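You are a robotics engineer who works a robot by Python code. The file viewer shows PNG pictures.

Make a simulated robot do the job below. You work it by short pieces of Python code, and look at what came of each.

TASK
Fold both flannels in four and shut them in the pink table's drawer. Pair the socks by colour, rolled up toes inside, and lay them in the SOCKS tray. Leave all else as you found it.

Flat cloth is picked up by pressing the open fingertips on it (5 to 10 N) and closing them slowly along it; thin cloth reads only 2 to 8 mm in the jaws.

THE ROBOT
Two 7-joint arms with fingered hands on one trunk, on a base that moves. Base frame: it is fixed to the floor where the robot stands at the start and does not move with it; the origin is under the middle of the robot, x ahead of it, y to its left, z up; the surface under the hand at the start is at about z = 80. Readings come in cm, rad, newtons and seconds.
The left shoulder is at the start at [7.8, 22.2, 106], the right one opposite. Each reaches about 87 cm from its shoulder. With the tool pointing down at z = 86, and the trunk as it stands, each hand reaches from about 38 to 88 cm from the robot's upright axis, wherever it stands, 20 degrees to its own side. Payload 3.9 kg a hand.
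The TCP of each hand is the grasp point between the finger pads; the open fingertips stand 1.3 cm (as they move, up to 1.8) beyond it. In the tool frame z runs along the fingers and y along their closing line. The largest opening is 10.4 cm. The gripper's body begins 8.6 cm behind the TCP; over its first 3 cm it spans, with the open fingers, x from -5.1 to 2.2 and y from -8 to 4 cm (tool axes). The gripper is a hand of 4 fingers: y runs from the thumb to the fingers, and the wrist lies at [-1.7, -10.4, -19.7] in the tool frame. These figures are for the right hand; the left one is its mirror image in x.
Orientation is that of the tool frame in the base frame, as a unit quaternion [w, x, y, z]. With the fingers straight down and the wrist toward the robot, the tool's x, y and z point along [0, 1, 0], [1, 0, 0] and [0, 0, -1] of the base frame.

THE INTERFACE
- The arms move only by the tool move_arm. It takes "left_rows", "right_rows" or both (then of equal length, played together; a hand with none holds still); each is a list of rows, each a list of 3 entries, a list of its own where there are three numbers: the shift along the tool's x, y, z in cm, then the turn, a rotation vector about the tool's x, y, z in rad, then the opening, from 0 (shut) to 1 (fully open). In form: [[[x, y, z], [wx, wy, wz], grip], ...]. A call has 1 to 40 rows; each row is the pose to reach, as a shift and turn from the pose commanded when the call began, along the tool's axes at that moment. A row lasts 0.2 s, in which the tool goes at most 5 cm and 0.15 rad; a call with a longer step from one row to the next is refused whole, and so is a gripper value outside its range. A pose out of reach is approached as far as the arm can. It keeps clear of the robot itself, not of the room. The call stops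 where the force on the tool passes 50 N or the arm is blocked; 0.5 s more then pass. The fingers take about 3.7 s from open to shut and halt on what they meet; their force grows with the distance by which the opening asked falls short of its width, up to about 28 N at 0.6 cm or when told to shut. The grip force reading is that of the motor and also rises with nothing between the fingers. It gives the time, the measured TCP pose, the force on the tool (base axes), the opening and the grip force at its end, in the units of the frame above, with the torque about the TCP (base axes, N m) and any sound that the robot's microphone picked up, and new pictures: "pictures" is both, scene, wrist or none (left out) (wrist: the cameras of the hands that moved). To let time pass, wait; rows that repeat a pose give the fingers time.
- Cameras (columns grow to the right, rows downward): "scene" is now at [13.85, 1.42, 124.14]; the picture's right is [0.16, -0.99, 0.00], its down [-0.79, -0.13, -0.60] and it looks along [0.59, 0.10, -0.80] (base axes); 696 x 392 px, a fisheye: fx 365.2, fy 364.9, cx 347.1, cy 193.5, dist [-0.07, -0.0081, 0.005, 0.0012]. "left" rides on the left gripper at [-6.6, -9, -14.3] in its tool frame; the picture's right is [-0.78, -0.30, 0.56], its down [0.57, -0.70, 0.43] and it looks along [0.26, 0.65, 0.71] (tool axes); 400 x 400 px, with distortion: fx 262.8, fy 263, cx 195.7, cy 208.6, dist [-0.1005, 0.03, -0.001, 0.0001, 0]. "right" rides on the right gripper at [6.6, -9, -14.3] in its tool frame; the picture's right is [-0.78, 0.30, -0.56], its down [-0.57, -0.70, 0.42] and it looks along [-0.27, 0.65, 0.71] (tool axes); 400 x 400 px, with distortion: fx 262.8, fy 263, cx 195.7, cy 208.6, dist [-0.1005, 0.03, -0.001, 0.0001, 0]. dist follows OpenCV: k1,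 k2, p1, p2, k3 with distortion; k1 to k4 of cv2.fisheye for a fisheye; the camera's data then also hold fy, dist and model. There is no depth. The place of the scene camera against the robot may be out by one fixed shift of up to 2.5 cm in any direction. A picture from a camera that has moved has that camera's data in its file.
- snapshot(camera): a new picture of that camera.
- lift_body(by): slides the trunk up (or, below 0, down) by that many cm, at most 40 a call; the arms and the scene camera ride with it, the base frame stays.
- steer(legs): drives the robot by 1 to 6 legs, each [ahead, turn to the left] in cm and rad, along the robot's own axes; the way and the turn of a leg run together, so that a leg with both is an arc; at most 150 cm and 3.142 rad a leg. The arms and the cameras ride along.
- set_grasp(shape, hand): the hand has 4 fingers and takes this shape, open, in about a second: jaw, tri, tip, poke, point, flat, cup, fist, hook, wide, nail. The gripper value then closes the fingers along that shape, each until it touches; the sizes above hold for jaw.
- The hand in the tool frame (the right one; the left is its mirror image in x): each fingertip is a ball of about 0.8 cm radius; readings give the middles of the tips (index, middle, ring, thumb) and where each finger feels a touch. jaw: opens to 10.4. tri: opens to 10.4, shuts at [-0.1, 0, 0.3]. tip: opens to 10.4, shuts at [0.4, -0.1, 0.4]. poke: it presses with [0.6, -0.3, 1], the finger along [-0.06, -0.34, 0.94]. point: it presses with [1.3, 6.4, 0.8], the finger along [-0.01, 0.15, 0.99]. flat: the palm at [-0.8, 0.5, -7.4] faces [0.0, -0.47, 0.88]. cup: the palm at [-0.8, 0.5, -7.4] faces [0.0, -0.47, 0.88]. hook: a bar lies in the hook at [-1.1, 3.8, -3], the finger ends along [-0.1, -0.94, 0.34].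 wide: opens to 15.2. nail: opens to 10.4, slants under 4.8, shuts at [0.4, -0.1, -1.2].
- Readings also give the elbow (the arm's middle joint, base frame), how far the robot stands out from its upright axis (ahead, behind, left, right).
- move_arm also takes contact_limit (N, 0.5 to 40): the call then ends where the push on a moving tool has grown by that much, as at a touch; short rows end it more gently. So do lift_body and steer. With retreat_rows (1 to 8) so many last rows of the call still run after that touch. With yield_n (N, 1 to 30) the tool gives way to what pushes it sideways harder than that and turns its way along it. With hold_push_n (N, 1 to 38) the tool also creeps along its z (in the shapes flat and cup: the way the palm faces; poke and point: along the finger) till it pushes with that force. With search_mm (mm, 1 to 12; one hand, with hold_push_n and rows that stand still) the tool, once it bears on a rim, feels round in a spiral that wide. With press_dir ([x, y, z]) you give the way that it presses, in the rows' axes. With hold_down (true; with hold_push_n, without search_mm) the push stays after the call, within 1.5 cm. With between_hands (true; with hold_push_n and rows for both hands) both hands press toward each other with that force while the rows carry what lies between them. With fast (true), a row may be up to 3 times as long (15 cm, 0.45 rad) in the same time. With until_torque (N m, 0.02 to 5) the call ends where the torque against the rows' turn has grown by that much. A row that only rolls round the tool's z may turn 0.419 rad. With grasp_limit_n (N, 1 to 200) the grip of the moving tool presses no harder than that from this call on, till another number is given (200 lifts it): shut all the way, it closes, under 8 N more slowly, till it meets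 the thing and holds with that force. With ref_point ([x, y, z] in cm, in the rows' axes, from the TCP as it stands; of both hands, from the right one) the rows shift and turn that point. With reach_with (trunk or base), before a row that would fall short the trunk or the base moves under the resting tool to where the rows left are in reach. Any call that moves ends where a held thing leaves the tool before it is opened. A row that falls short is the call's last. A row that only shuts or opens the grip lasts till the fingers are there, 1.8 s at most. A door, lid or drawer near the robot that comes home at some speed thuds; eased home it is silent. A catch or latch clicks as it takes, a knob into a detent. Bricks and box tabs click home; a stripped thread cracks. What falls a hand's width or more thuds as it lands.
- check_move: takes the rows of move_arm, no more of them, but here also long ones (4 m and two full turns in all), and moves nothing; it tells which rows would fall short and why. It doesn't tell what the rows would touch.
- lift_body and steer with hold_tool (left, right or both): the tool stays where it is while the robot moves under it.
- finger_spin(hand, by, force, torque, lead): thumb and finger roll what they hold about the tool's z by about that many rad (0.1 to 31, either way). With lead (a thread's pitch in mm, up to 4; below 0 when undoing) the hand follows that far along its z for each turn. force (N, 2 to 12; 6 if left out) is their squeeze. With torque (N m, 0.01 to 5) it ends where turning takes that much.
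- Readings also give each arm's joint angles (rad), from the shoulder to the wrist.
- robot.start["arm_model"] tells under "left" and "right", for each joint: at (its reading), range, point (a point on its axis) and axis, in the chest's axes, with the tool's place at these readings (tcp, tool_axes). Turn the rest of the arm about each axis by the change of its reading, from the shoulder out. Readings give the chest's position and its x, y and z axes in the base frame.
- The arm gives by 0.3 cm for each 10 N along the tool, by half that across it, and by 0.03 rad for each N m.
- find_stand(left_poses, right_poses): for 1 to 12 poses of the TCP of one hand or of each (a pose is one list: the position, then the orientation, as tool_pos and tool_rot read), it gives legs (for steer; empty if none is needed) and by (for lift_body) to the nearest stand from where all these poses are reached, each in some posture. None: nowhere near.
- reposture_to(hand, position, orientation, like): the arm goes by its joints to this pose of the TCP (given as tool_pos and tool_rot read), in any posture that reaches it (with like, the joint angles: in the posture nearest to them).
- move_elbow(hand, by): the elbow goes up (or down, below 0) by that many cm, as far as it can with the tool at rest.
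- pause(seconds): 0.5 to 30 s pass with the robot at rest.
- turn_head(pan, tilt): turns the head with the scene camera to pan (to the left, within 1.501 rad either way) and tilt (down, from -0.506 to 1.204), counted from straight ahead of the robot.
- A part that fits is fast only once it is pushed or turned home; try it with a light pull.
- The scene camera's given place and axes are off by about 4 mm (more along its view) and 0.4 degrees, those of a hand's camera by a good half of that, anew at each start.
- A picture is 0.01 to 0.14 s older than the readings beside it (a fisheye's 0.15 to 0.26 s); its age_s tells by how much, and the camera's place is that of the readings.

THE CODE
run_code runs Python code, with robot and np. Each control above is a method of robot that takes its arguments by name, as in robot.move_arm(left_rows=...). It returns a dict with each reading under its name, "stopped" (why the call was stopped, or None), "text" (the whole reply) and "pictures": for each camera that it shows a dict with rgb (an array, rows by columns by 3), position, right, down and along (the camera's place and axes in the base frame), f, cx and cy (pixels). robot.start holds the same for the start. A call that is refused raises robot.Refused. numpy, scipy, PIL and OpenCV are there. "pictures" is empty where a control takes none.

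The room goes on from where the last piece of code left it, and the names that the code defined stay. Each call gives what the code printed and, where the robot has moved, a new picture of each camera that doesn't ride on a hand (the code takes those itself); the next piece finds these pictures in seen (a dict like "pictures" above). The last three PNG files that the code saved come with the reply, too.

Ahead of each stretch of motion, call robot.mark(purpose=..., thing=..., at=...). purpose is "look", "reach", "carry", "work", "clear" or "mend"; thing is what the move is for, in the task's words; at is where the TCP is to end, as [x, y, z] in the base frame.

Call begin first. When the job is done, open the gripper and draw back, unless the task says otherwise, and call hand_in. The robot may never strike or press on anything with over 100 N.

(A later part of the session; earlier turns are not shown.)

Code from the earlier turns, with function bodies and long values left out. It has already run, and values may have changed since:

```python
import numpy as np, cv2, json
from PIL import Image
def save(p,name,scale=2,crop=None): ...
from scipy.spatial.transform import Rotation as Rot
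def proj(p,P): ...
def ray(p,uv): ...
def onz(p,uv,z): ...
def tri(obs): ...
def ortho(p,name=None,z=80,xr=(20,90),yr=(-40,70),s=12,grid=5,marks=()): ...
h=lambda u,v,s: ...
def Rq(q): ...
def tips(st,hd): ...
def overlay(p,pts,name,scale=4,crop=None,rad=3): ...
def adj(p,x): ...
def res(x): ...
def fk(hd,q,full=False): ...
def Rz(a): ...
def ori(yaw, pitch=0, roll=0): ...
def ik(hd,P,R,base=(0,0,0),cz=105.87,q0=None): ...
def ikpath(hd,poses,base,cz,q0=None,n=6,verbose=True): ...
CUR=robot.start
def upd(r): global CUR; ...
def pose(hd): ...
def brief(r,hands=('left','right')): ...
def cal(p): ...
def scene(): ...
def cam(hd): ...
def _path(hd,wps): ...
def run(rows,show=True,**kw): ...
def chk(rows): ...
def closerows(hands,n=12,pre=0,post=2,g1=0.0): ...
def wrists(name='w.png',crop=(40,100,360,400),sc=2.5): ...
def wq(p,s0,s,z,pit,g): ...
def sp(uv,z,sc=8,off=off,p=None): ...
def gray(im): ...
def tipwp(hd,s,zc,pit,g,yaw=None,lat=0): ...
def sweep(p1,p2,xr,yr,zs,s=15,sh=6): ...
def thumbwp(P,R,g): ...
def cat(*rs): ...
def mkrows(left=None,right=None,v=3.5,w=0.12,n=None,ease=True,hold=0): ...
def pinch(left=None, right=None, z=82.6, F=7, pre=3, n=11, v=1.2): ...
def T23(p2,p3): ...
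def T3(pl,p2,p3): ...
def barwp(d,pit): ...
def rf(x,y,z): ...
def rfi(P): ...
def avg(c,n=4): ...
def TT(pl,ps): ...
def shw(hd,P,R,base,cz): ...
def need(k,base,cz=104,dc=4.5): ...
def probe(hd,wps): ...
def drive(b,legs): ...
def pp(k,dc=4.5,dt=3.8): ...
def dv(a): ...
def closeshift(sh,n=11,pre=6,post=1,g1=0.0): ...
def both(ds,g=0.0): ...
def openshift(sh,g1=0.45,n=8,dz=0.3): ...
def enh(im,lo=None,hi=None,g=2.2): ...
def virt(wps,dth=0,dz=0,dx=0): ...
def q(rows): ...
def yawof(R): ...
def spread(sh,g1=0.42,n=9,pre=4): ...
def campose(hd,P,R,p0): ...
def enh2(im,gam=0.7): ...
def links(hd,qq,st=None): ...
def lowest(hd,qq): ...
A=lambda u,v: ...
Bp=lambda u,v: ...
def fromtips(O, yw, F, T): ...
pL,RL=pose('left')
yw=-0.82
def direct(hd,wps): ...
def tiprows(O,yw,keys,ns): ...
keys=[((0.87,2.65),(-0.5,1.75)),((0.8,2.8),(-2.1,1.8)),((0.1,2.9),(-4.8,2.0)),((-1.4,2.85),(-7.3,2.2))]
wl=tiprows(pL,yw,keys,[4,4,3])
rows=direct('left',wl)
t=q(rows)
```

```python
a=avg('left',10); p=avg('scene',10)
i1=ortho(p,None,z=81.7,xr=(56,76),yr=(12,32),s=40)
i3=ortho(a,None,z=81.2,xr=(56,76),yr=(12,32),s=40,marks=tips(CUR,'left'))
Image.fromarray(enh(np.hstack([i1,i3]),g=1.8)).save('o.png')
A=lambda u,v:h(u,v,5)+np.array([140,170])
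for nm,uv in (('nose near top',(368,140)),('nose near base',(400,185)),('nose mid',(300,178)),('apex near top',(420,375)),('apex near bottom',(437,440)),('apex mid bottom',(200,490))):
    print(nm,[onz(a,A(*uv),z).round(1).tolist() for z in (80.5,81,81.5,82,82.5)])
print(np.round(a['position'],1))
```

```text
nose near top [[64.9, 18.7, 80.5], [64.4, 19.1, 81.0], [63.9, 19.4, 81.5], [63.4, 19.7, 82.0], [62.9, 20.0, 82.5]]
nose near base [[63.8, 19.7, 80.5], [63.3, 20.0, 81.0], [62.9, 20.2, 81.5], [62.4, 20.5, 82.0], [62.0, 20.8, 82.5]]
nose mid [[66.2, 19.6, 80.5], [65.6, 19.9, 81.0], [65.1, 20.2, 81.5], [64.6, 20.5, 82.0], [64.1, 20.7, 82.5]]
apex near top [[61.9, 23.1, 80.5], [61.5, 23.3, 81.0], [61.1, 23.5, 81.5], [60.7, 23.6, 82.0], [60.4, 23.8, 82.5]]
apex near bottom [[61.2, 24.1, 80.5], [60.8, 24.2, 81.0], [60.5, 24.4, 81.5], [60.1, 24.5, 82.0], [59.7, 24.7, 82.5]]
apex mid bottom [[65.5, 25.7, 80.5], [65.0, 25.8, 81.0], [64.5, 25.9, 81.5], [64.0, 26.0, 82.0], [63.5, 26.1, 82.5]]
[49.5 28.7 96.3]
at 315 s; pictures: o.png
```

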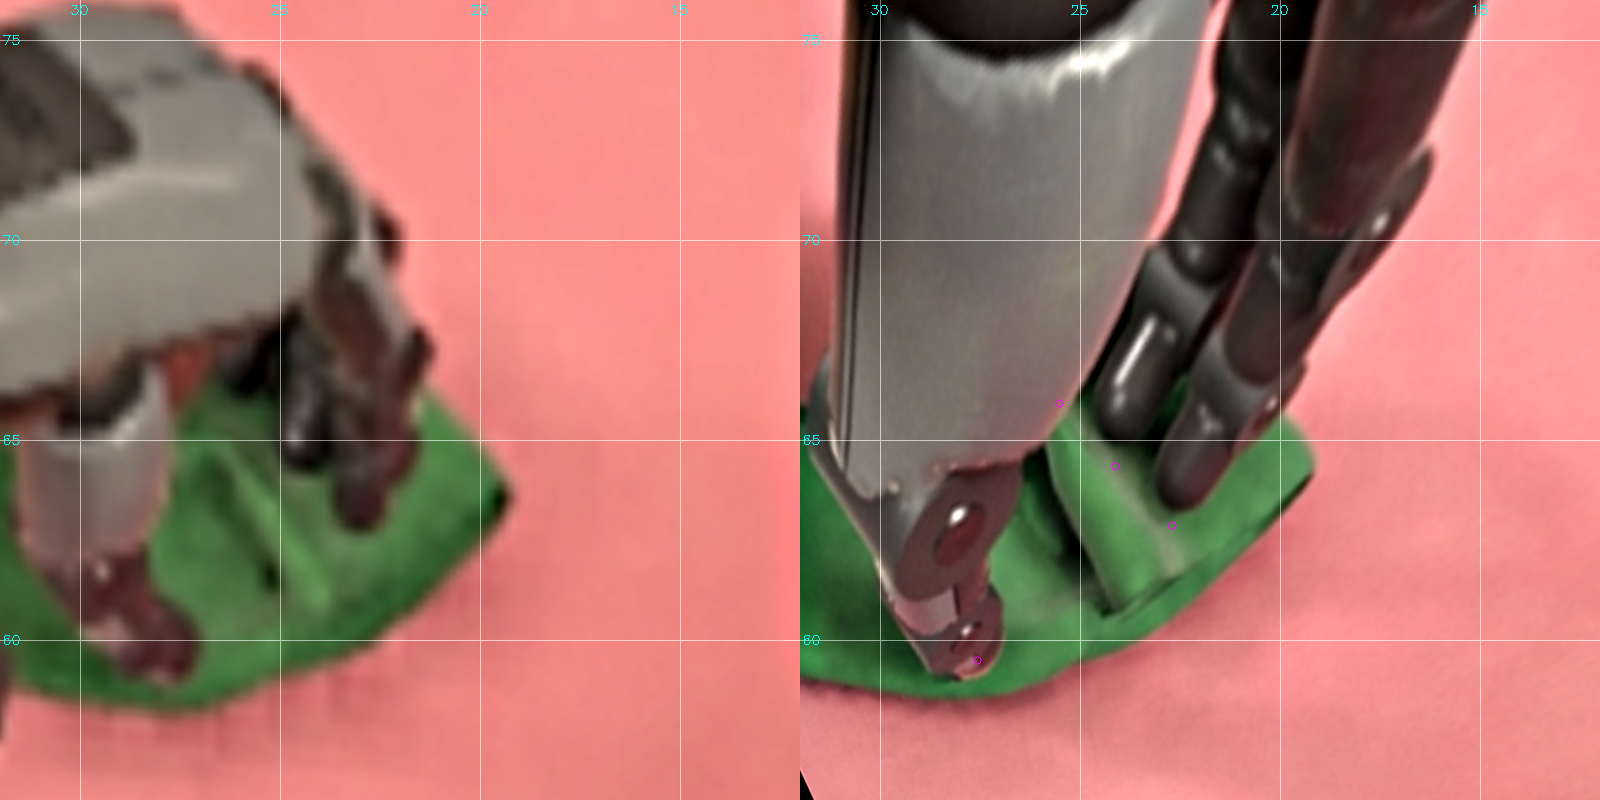

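```python
def fromtips(O,yw,F,T,roll=0):
    F=np.array(F,float);T=np.array(T,float); d=F-T; pt=np.arctan2(d[1],d[0]); g=max(0,(np.linalg.norm(d)-1.65)/10.4)
    R=ori(yw,pt,roll); M=(F+T)/2
    return (np.array([*(np.array(O[:2])+M[0]*dv(yw)),80.2+M[1]])-R@np.array([0,0,0.38]),R,round(g,3))
def tiprows(O,yw,keys,ns,roll=0):
    o=[]
    for (F0,T0),(F1,T1),n in zip(keys[:-1],keys[1:],ns):
        for i in range(1,n+1):
            s=i/n; o.append(fromtips(O,yw,np.array(F0)*(1-s)+np.array(F1)*s,np.array(T0)*(1-s)+np.array(T1)*s,roll))
    return o
def tipsrel(O,yw):
    t_=tips(CUR,'left'); return np.c_[(t_[:,:2]-O[:2])@dv(yw),(t_[:,:2]-O[:2])@dv(yw+np.pi/2),t_[:,2]-80.2].round(2).tolist()
def look2(cl=(140,170,340,370),cs=(260,140,360,240),n=6,g=1.8):
    global a,p
    a=avg('left',n); p=avg('scene',n)
    Image.fromarray(enh(np.hstack([overlay(a,[],None,5,cl),overlay(p,[],None,10,cs)]),g=g)).save('w.png')
O=np.array([65.45,20.6]); yw=-0.9
print(tipsrel(O,yw))
wl=[fromtips(O,yw+0.06,(-3.4,3.9),(-9.2,3.6)),fromtips(O,yw,(1.2,3.1),(-3.9,3.8),-0.06),fromtips(O,yw,(1.65,0.95),(-3.2,2.05),-0.08)]
rows=mkrows(left=wl,v=1.5,w=0.1); t=q(rows); print(t,len(rows['left_rows']))
if t=='OK':
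    robot.mark(purpose='reach',thing='green socks',at=[*map(float,wl[-1][0].round(1))])
    r=run(rows); print(tipsrel(O,yw)); look2()
```

```text
[[-3.25, -0.72, 2.86], [-3.44, 1.33, 2.76], [-3.57, 3.43, 3.2], [-9.17, -0.33, 2.28]]
OK 11
t 317.4 stopped: None base [12.06, 22.69, -0.242] chest z 113.07
  left [65.11, 21.09, 82.22] yaw -0.88 z [-0.2   0.13 -0.97] F [-0.2, 0.3, 2.9] gap 3.3 gf 0.1 q [1.719, 1.138, -2.059, 2.087, 1.274, -0.534, 0.801]
   left joints allow a turn about the tool's z of [0.175, -2.967]
[[1.63, -0.96, 1.13], [1.66, 1.11, 0.98], [1.7, 3.16, 1.2], [-3.06, -0.05, 2.27]]
at 318 s; pictures: scene, w.png
```

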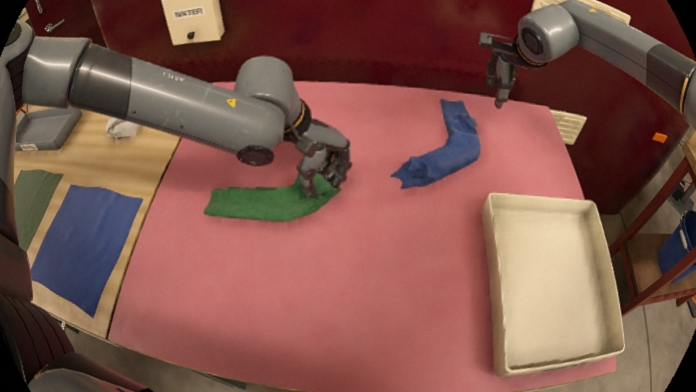

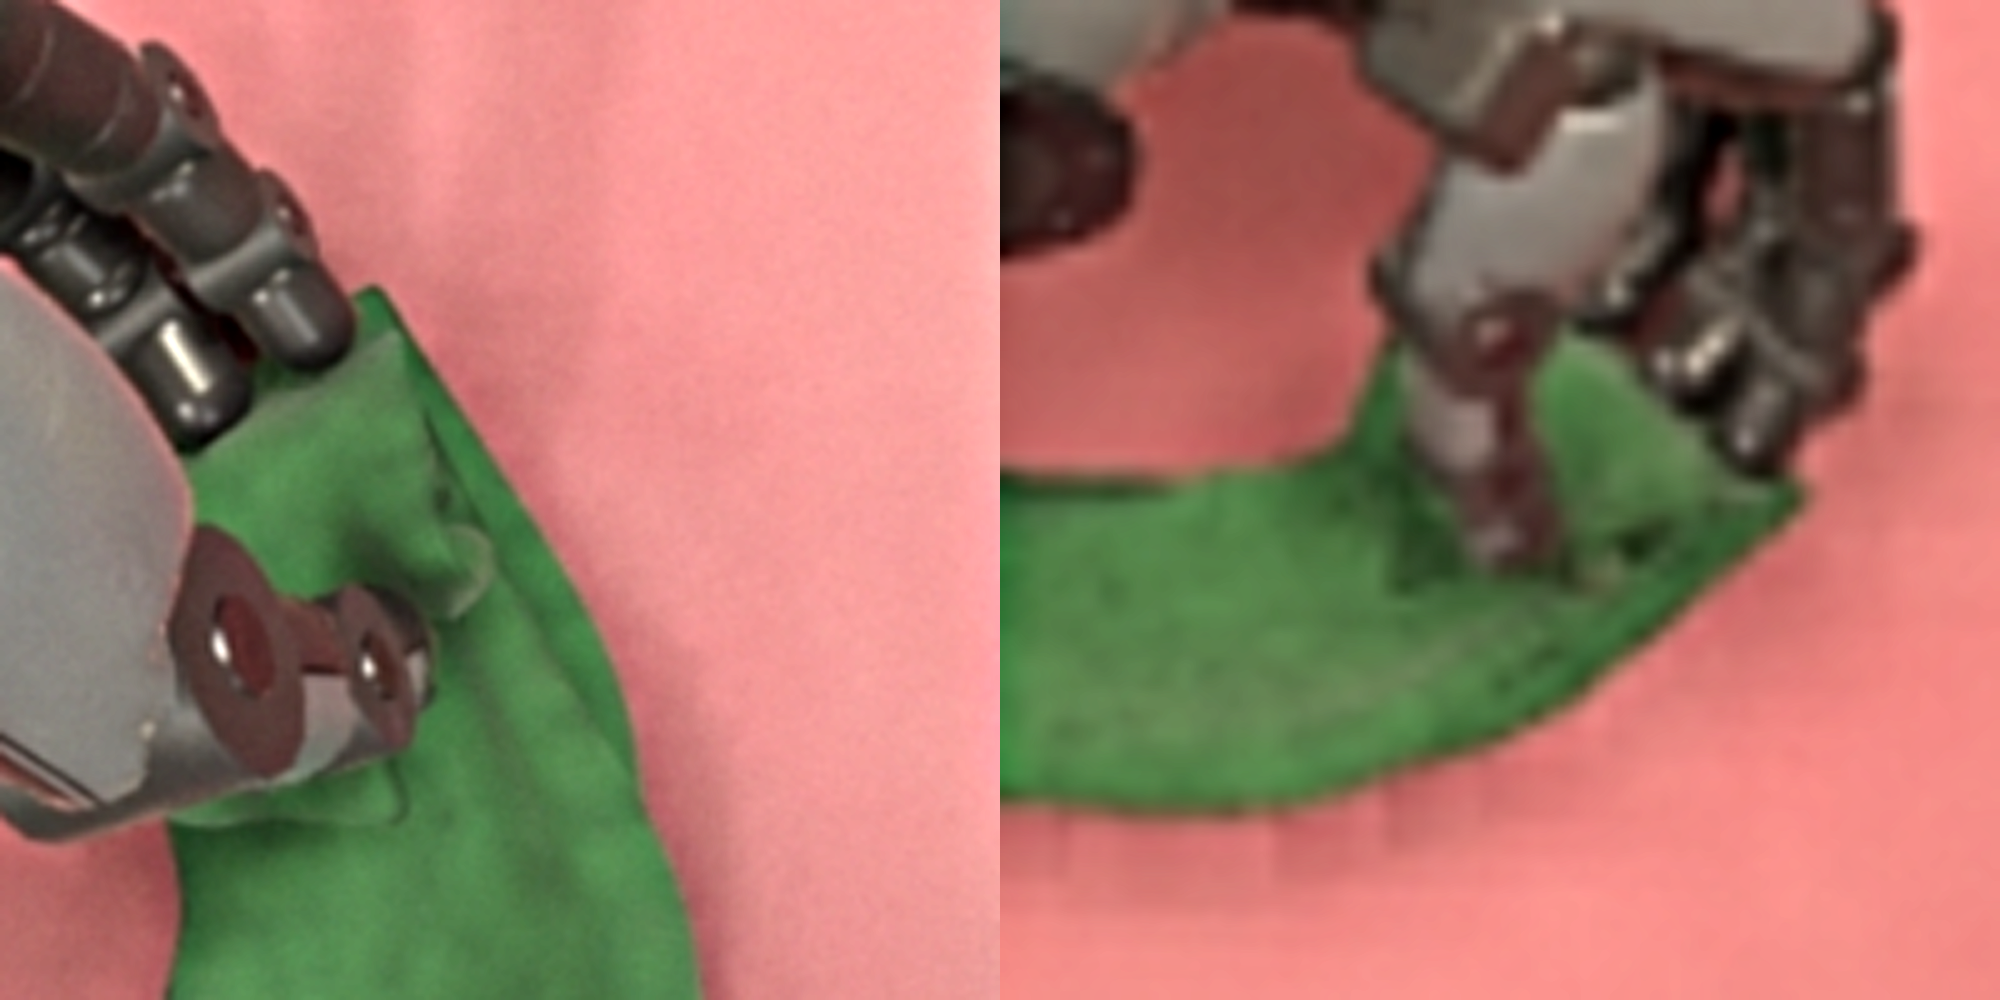

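```python
a=avg('left',10); p=avg('scene',10)
i1=ortho(p,None,z=81.5,xr=(56,76),yr=(12,32),s=40)
i3=ortho(a,None,z=81.0,xr=(56,76),yr=(12,32),s=40,marks=tips(CUR,'left'))
Image.fromarray(enh(np.hstack([i1,i3]),g=1.8)).save('o.png')
Image.fromarray(enh(overlay(a,[],None,9,(160,210,290,350)),g=2.5)).save('w.png')
print(CUR['text'][:900])
```

```text
t: 317.4
left_tool_pos: [65.11, 21.09, 82.22]
left_tool_rot: [-0.093, 0.936, 0.331, -0.072]
left_contact_force: [-0.2, 0.3, 2.9]
left_ft_torque: [-0.07, -0.08, 0.03]
left_finger_gap: 3.3
left_grasp_force: 0.1
left_shape: jaw
left_fingertips: [[-0.97, 2.37, 0.45], [1.11, 2.43, 0.43], [3.13, 2.42, 0.06], [-0.06, -2.46, 0.31]]
left_joint angles: [1.719, 1.138, -2.059, 2.087, 1.274, -0.534, 0.801]
left_elbow: [51.18, 54.3, 122.91]
right_tool_pos: [76.97, -12.0, 92.05]
right_tool_rot: [0.002, 0.79, 0.613, -0.001]
right_contact_force: [-0.5, -0.2, 0.2]
right_ft_torque: [0.02, -0.06, 0.03]
right_finger_gap: 4.26
right_grasp_force: 0.0
right_shape: jaw
right_fingertips: [[0.96, 2.9, 0.39], [-1.12, 2.95, 0.25], [-3.14, 3.04, 0.04], [0.02, -3.2, 0.34]]
right_joint angles: [1.632, 1.005, -1.723, 1.23, -1.632, 0.792, -2.452]
right_elbow: [35.2, -21.2, 121.01]
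left joints allow a turn about the tool'
at 318 s; pictures: o.png, w.png
```

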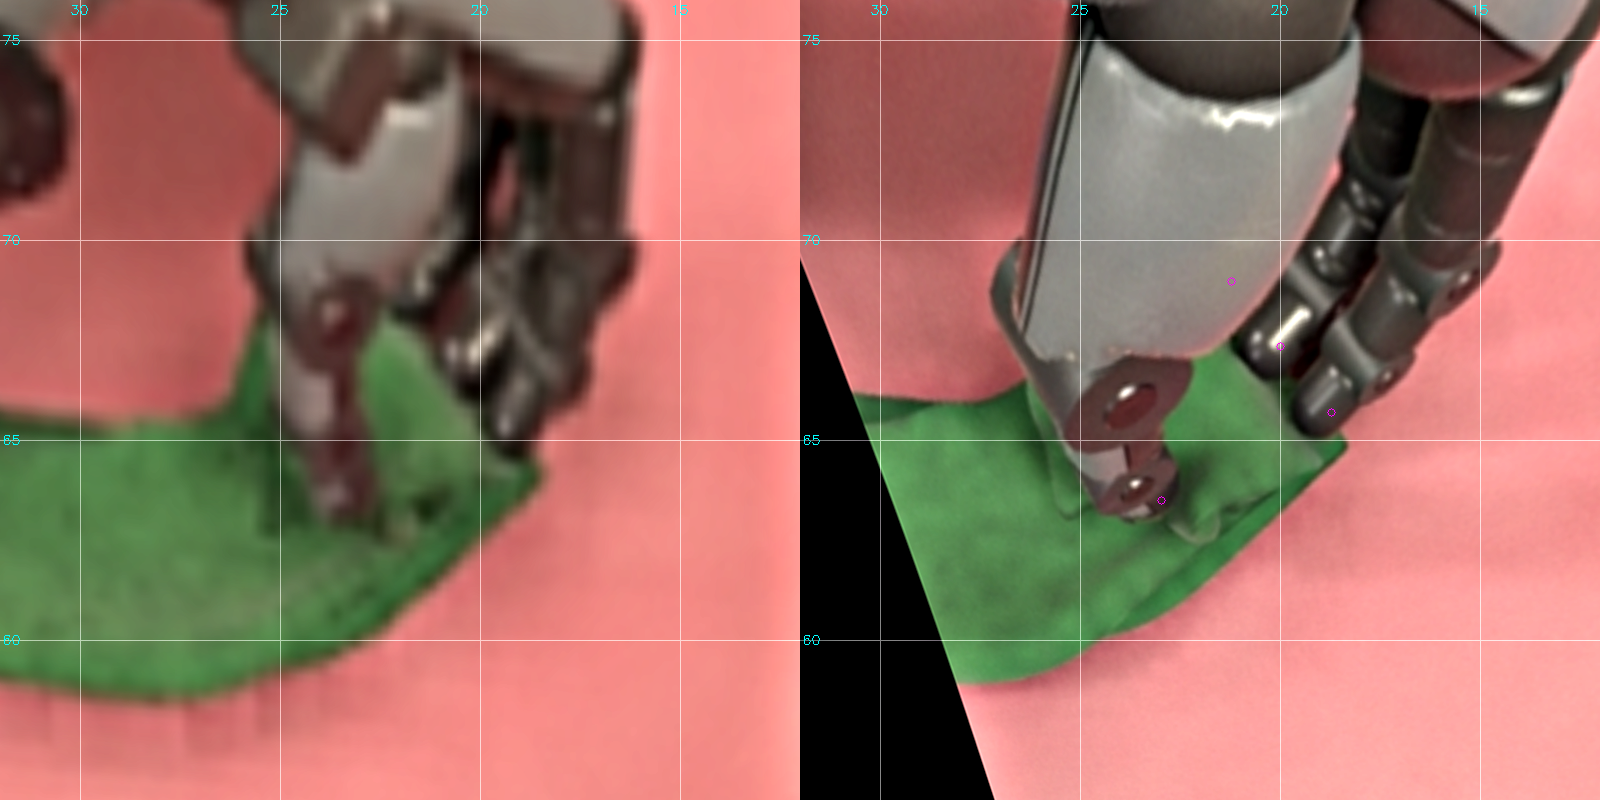

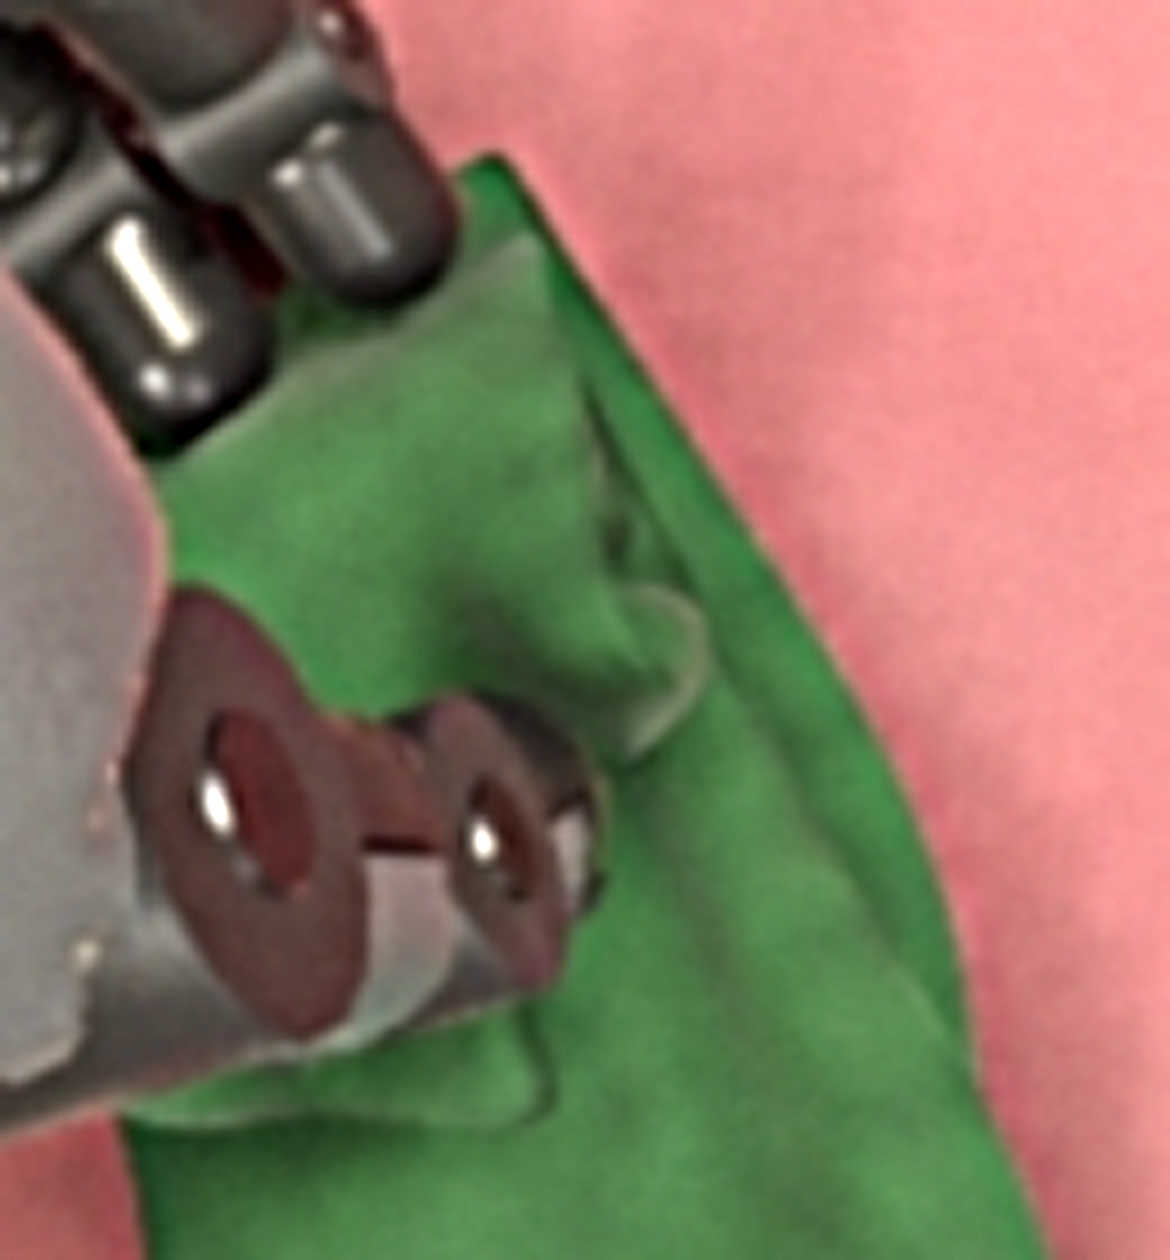

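```python
keys=[((1.65,0.95),(-3.2,2.05)),((0.45,0.9),(-3.2,2.0)),((-0.15,1.7),(-3.55,2.0)),((-0.65,2.5),(-4.1,2.05))]
wl=tiprows(O,yw,keys,[3,3,3],-0.08); wl.append(wl[-1])
rows=direct('left',wl); t=q(rows); print(t,[x[2] for x in rows['left_rows']],[round(x[1][0],2) for x in rows['left_rows']])
if t=='OK':
    robot.mark(purpose='work',thing='green socks',at=[*map(float,wl[-1][0].round(1))])
    r=run(rows); print(tipsrel(O,yw)); look2((140,190,340,390))
```

```text
OK [0.282, 0.245, 0.208, 0.194, 0.181, 0.17, 0.17, 0.172, 0.176, 0.176] [0.02, 0.04, 0.07, 0.01, -0.06, -0.14, -0.21, -0.28, -0.35, -0.35]
t 320.2 stopped: None base [12.06, 22.69, -0.242] chest z 113.07
  left [63.95, 22.57, 82.68] yaw -0.91 z [ 0.02 -0.15 -0.99] F [-0.4, -0.1, 0.1] gap 1.86 gf 0.0 q [1.255, 1.428, -1.819, 2.225, 0.368, -0.347, 1.244]
   left joints allow a turn about the tool's z of [6.283, -2.269]
[[-0.68, -0.73, 2.39], [-0.79, 1.14, 2.23], [-0.8, 3.17, 2.53], [-4.19, 0.02, 1.94]]
at 320 s; pictures: scene, w.png
```

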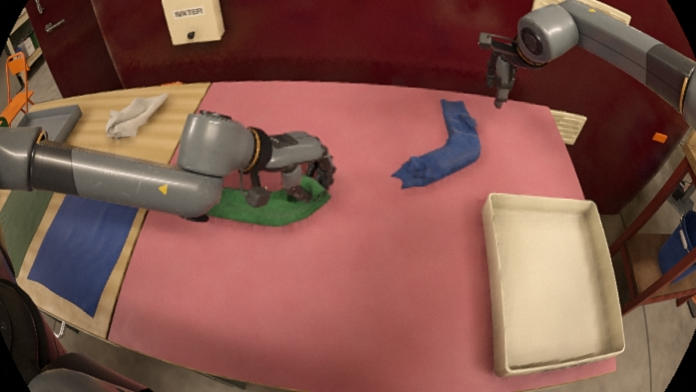

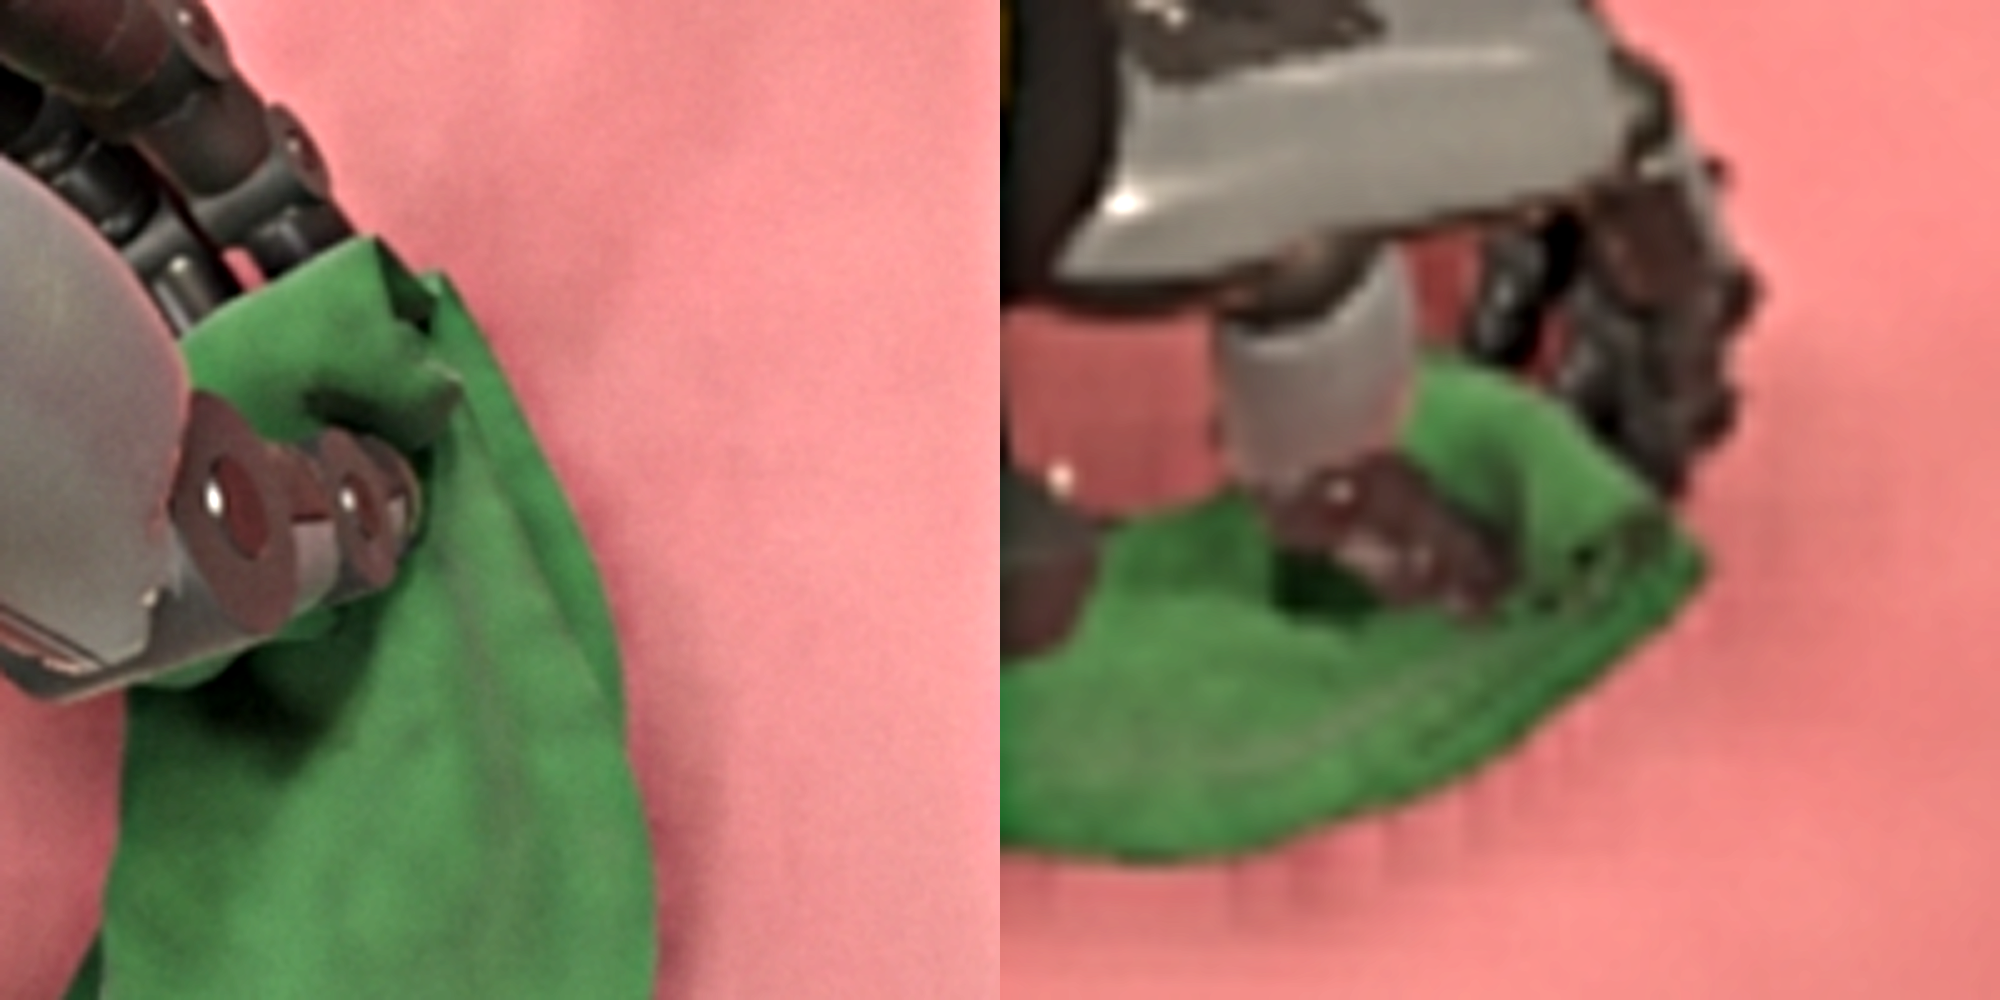

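```python
a=avg('left',16); p=avg('scene',16)
def sharp(im,s=3,k=1.2):
    x=im.astype(np.float32); return np.clip(x+k*(x-cv2.GaussianBlur(x,(0,0),s)),0,255).astype(np.uint8)
def gch(im):
    x=im[...,1].astype(np.float32); lo,hi=np.percentile(x,1),np.percentile(x,97); x=np.clip((x-lo)/(hi-lo),0,1)**0.8
    return np.dstack([im[...,0]*0.9,x*255,im[...,2]*0.9]).clip(0,255).astype(np.uint8)
i1=sharp(gch(overlay(a,tips(CUR,'left'),None,12,(175,220,255,305))),12); i2=sharp(gch(overlay(p,tips(CUR,'left'),None,20,(290,165,340,216))),20)
Image.fromarray(np.hstack([i1,i2])).save('w.png')
A=lambda u,v:h(u,v,5)+np.array([140,190]); Bp=lambda u,v:h(u-1000,v,10)+np.array([260,140])
def rel(P): return [round(float((P[:2]-O[:2])@dv(yw)),2),round(float((P[:2]-O[:2])@dv(yw+np.pi/2)),2),round(float(P[2]-80.2),2)]
def onlat(p_,uv,lat):
    d=ray(p_,uv); o=np.array(p_['position']); n=np.array([*dv(yw+np.pi/2),0]); s=(lat-(o[:2]-O[:2])@n[:2])/(d@n); return o+s*d
for nm,uv in (('peak',(372,238)),('notch',(430,325)),('nose',(440,272)),('apexcorner',(460,385)),('edge',(400,320))):
    print(nm,[rel(onlat(a,A(*uv),l)) for l in (-1.8,-2.4)])
for nm,uv in (('peak',(1660,505)),('nose',(1705,570)),('apexcorner',(1550,600))):
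    print('s',nm,[rel(onlat(p,Bp(*uv),l)) for l in (-1.8,-2.4)])
```

```text
peak [[-1.76, -1.8, 2.86], [-3.65, -2.4, 4.97]]
notch [[-2.67, -1.8, 1.75], [-4.41, -2.4, 4.05]]
nose [[-0.51, -1.8, -0.07], [-2.6, -2.4, 2.53]]
apexcorner [[-3.57, -1.8, 1.49], [-5.16, -2.4, 3.83]]
edge [[-3.33, -1.8, 3.04], [-4.97, -2.4, 5.13]]
s peak [[-1.75, -1.8, 2.83], [-2.2, -2.4, 3.81]]
s nose [[-0.92, -1.8, 0.26], [-1.39, -2.4, 1.3]]
s apexcorner [[-4.14, -1.8, 2.45], [-4.54, -2.4, 3.44]]
at 320 s; pictures: w.png
```

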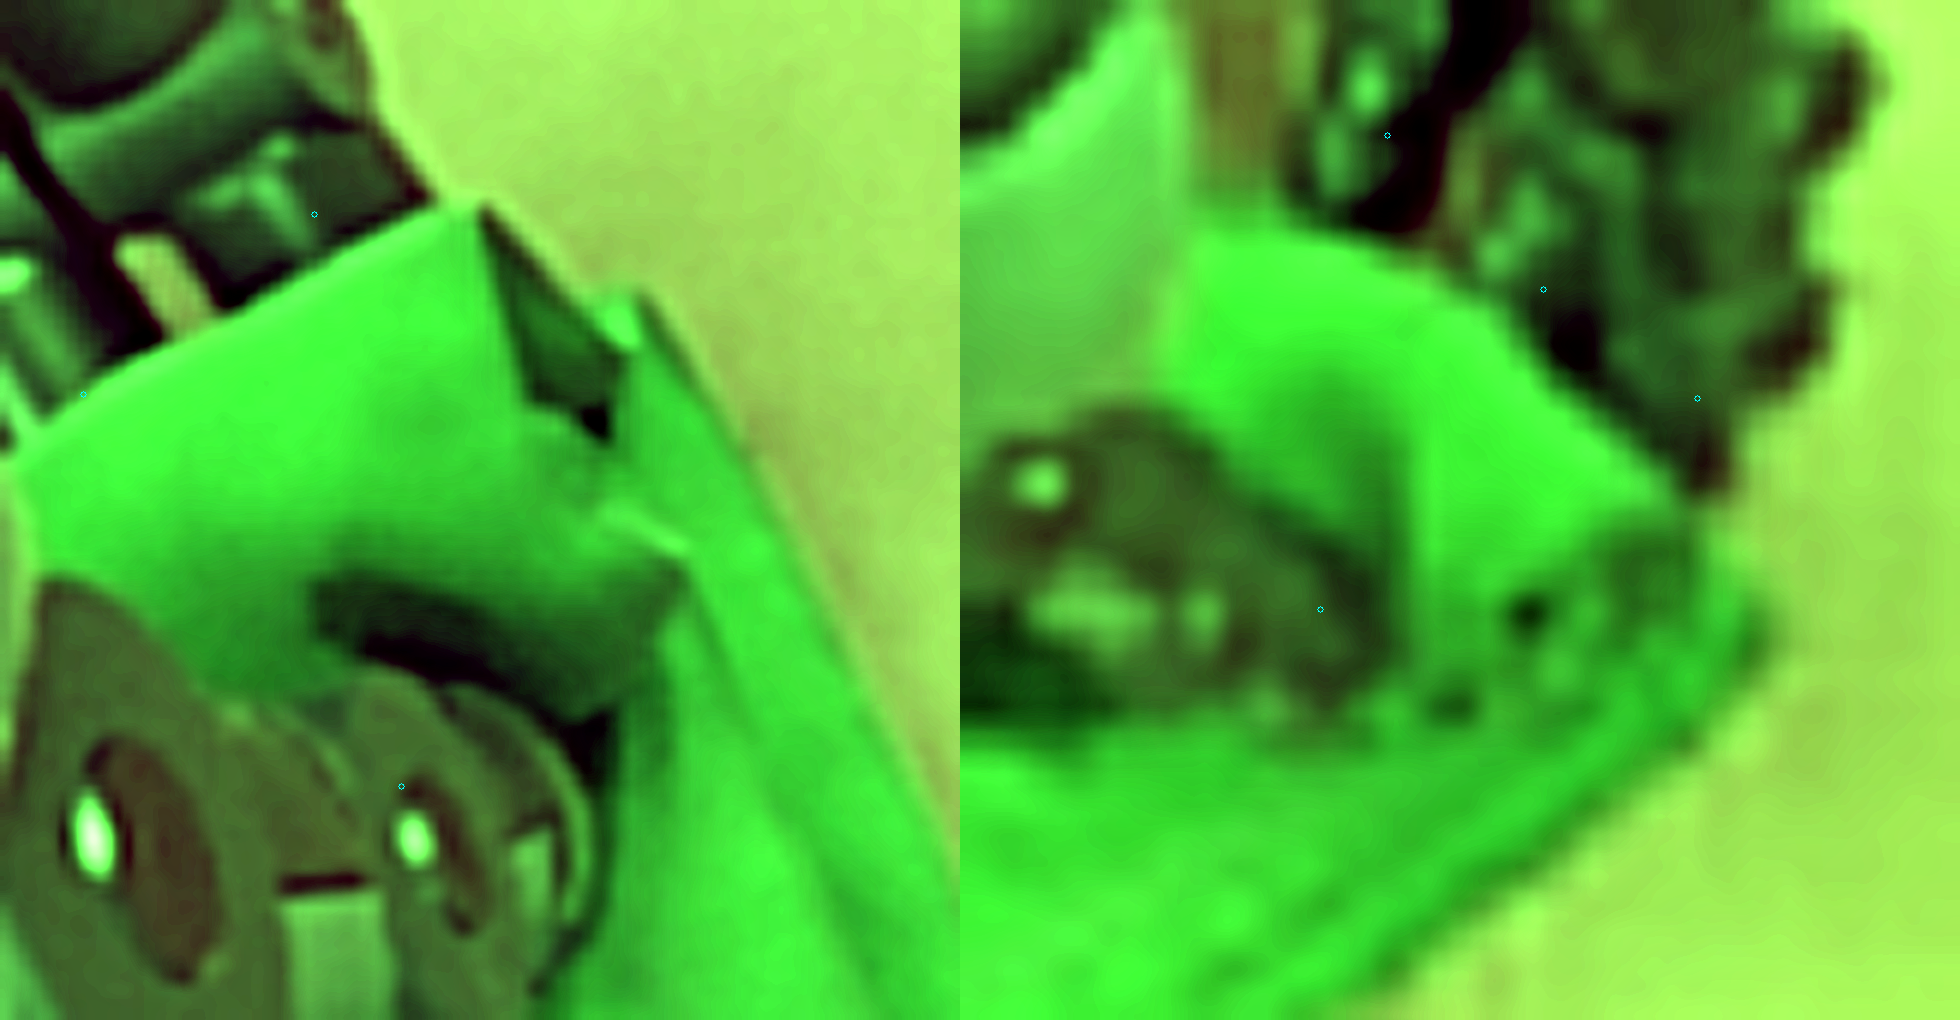

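```python
def fromT(O,yw,x,hh,pt,g=0,roll=0,lat=0): return (np.array([*(O[:2]+x*dv(yw)+lat*dv(yw+np.pi/2)),80.2+hh]),ori(yw,pt,roll),g)
print(rel(pose('left')[0]))
wl=[fromT(O,yw,-2.5,2.25,0.08,0.14,-0.06),fromT(O,yw,-2.55,2.05,0.04,0.1,-0.05),fromT(O,yw,-2.6,1.95,0.02,0.06,-0.04),fromT(O,yw,-2.6,1.95,0.02,0.0,-0.04)]; wl+=[wl[-1]]*2
rows=direct('left',wl); t=q(rows); print(t)
if t=='OK':
    r=run(rows,grasp_limit_n=10); print(tipsrel(O,yw))
    a0=avg('left',4)
    wl=[fromT(O,yw,-3.2,3.8,0.15),fromT(O,yw,-4.6,5.6,0.35)]
    r=run(mkrows(left=wl,v=1.0,w=0.1)); print(tipsrel(O,yw)); look2((140,190,340,390))
    Image.fromarray(enh(overlay(a0,[],None,5,(140,190,340,390)),g=1.8)).save('w0.png')
```

```text
[-2.48, 0.05, 2.48]
OK
t 322.1 stopped: None base [12.06, 22.69, -0.242] chest z 113.06
  left [63.8, 22.64, 82.19] yaw -0.90 z [-0.02 -0.04 -1.  ] F [-0.3, -0.2, 0.4] gap 1.14 gf 10.7 q [1.456, 1.361, -1.969, 2.232, 0.581, -0.44, 1.15]
   left_mean force [-0.23, -0.15, 0.47]
   right_mean force [-0.25, -0.24, 0.03]
   left joints allow a turn about the tool's z of [0.524, -2.269]
[[-1.31, -0.87, 1.77], [-1.27, 1.15, 1.65], [-1.71, 3.02, 1.82], [-3.41, -0.01, 1.73]]
t 323.8 stopped: None base [12.06, 22.69, -0.242] chest z 113.06
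  left [62.53, 24.31, 85.76] yaw -0.90 z [ 0.22 -0.27 -0.94] F [-0.4, -0.1, 0.1] gap 1.08 gf 10.2 q [0.855, 1.583, -1.494, 2.288, -0.305, -0.307, 1.667]
   left joints allow a turn about the tool's z of [6.283, -2.094]
[[-3.4, -0.82, 5.76], [-3.41, 1.19, 5.58], [-3.85, 3.07, 5.83], [-5.58, 0.02, 5.19]]
at 325 s; pictures: scene, w.png, w0.png
```

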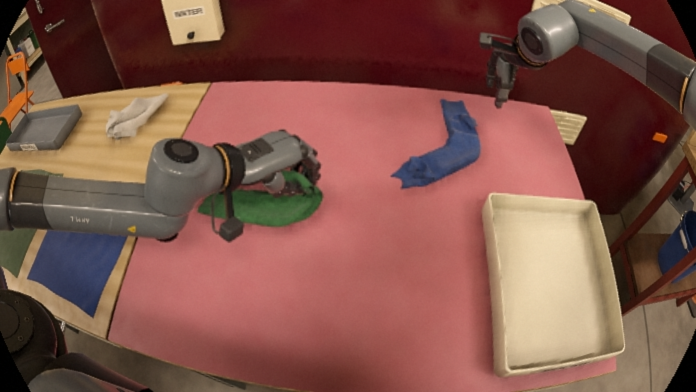

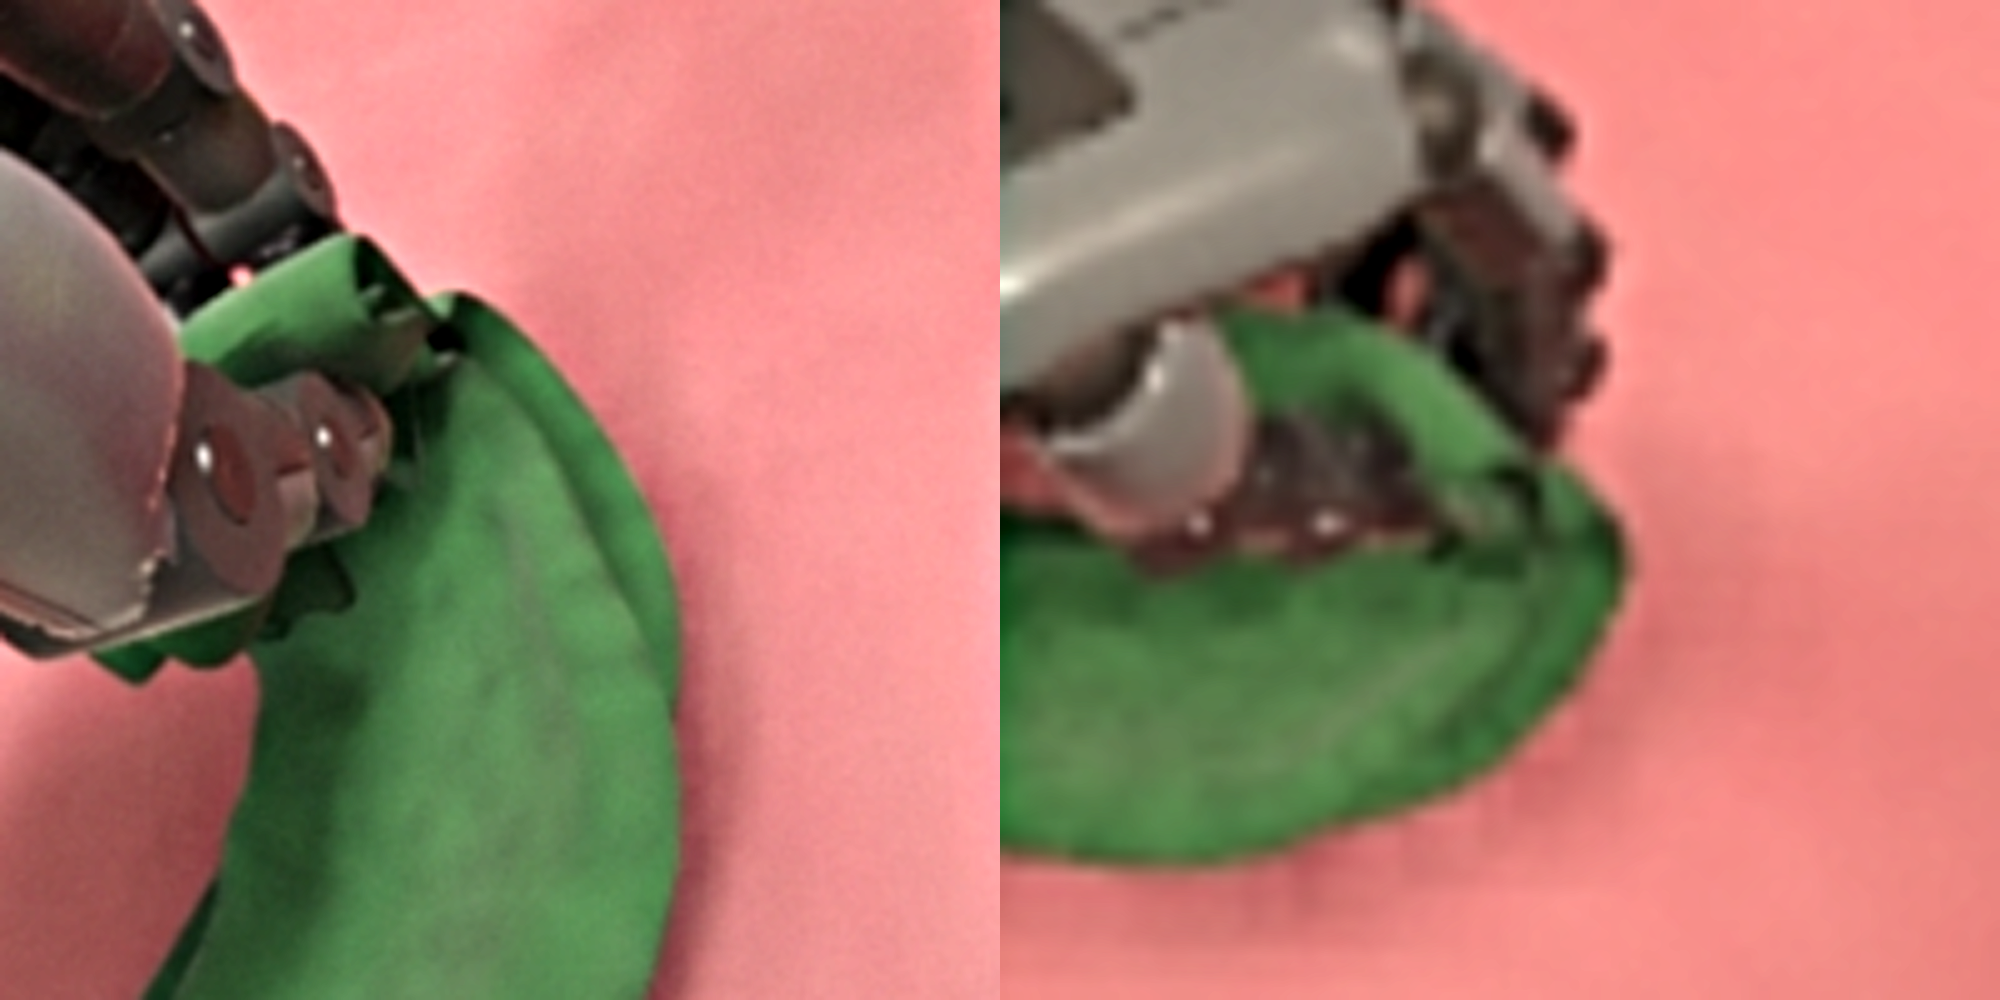

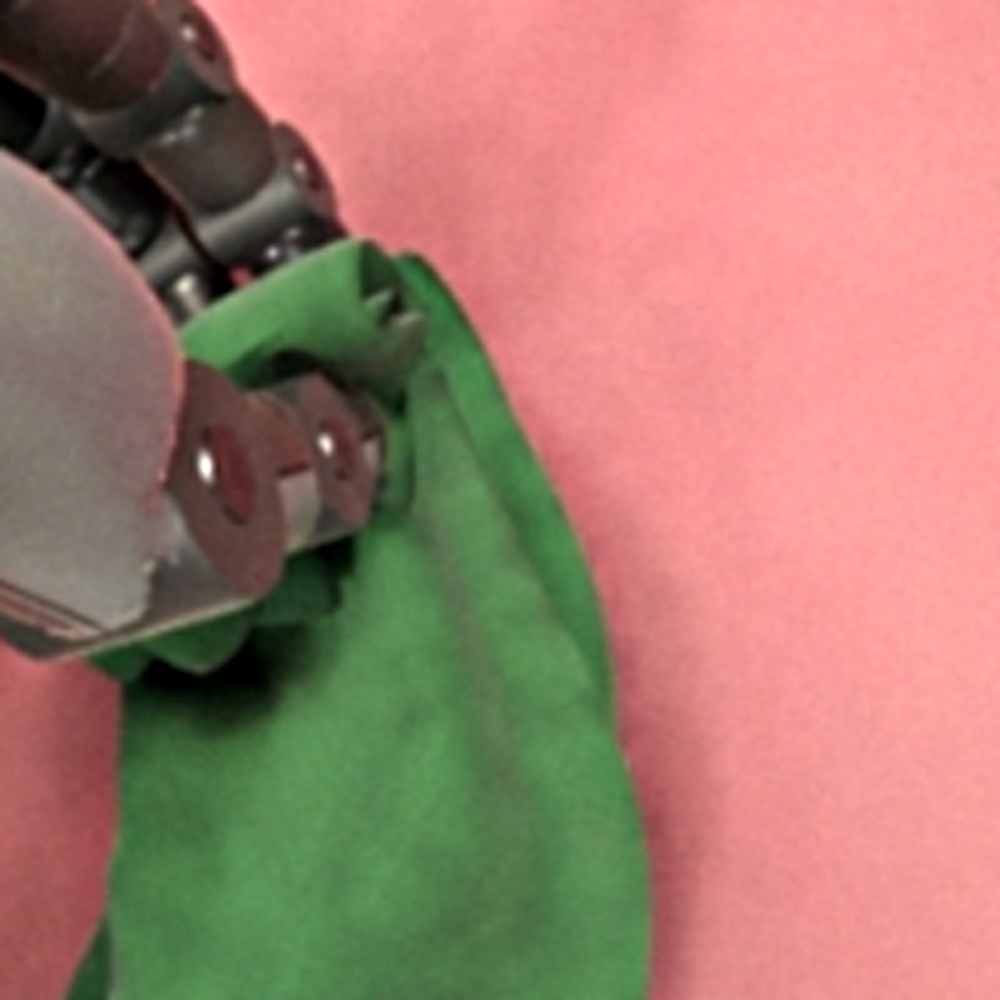

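```python
i1=ortho(p,None,z=81.3,xr=(52,74),yr=(16,48),s=30,marks=tips(CUR,'left'))
i3=ortho(a,None,z=80.8,xr=(52,74),yr=(16,48),s=30,marks=tips(CUR,'left'))
Image.fromarray(enh(np.hstack([i1,i3]),g=1.8)).save('o.png')
save(a,'w.png',3)
```

```text
at 325 s; pictures: o.png, w.png
```

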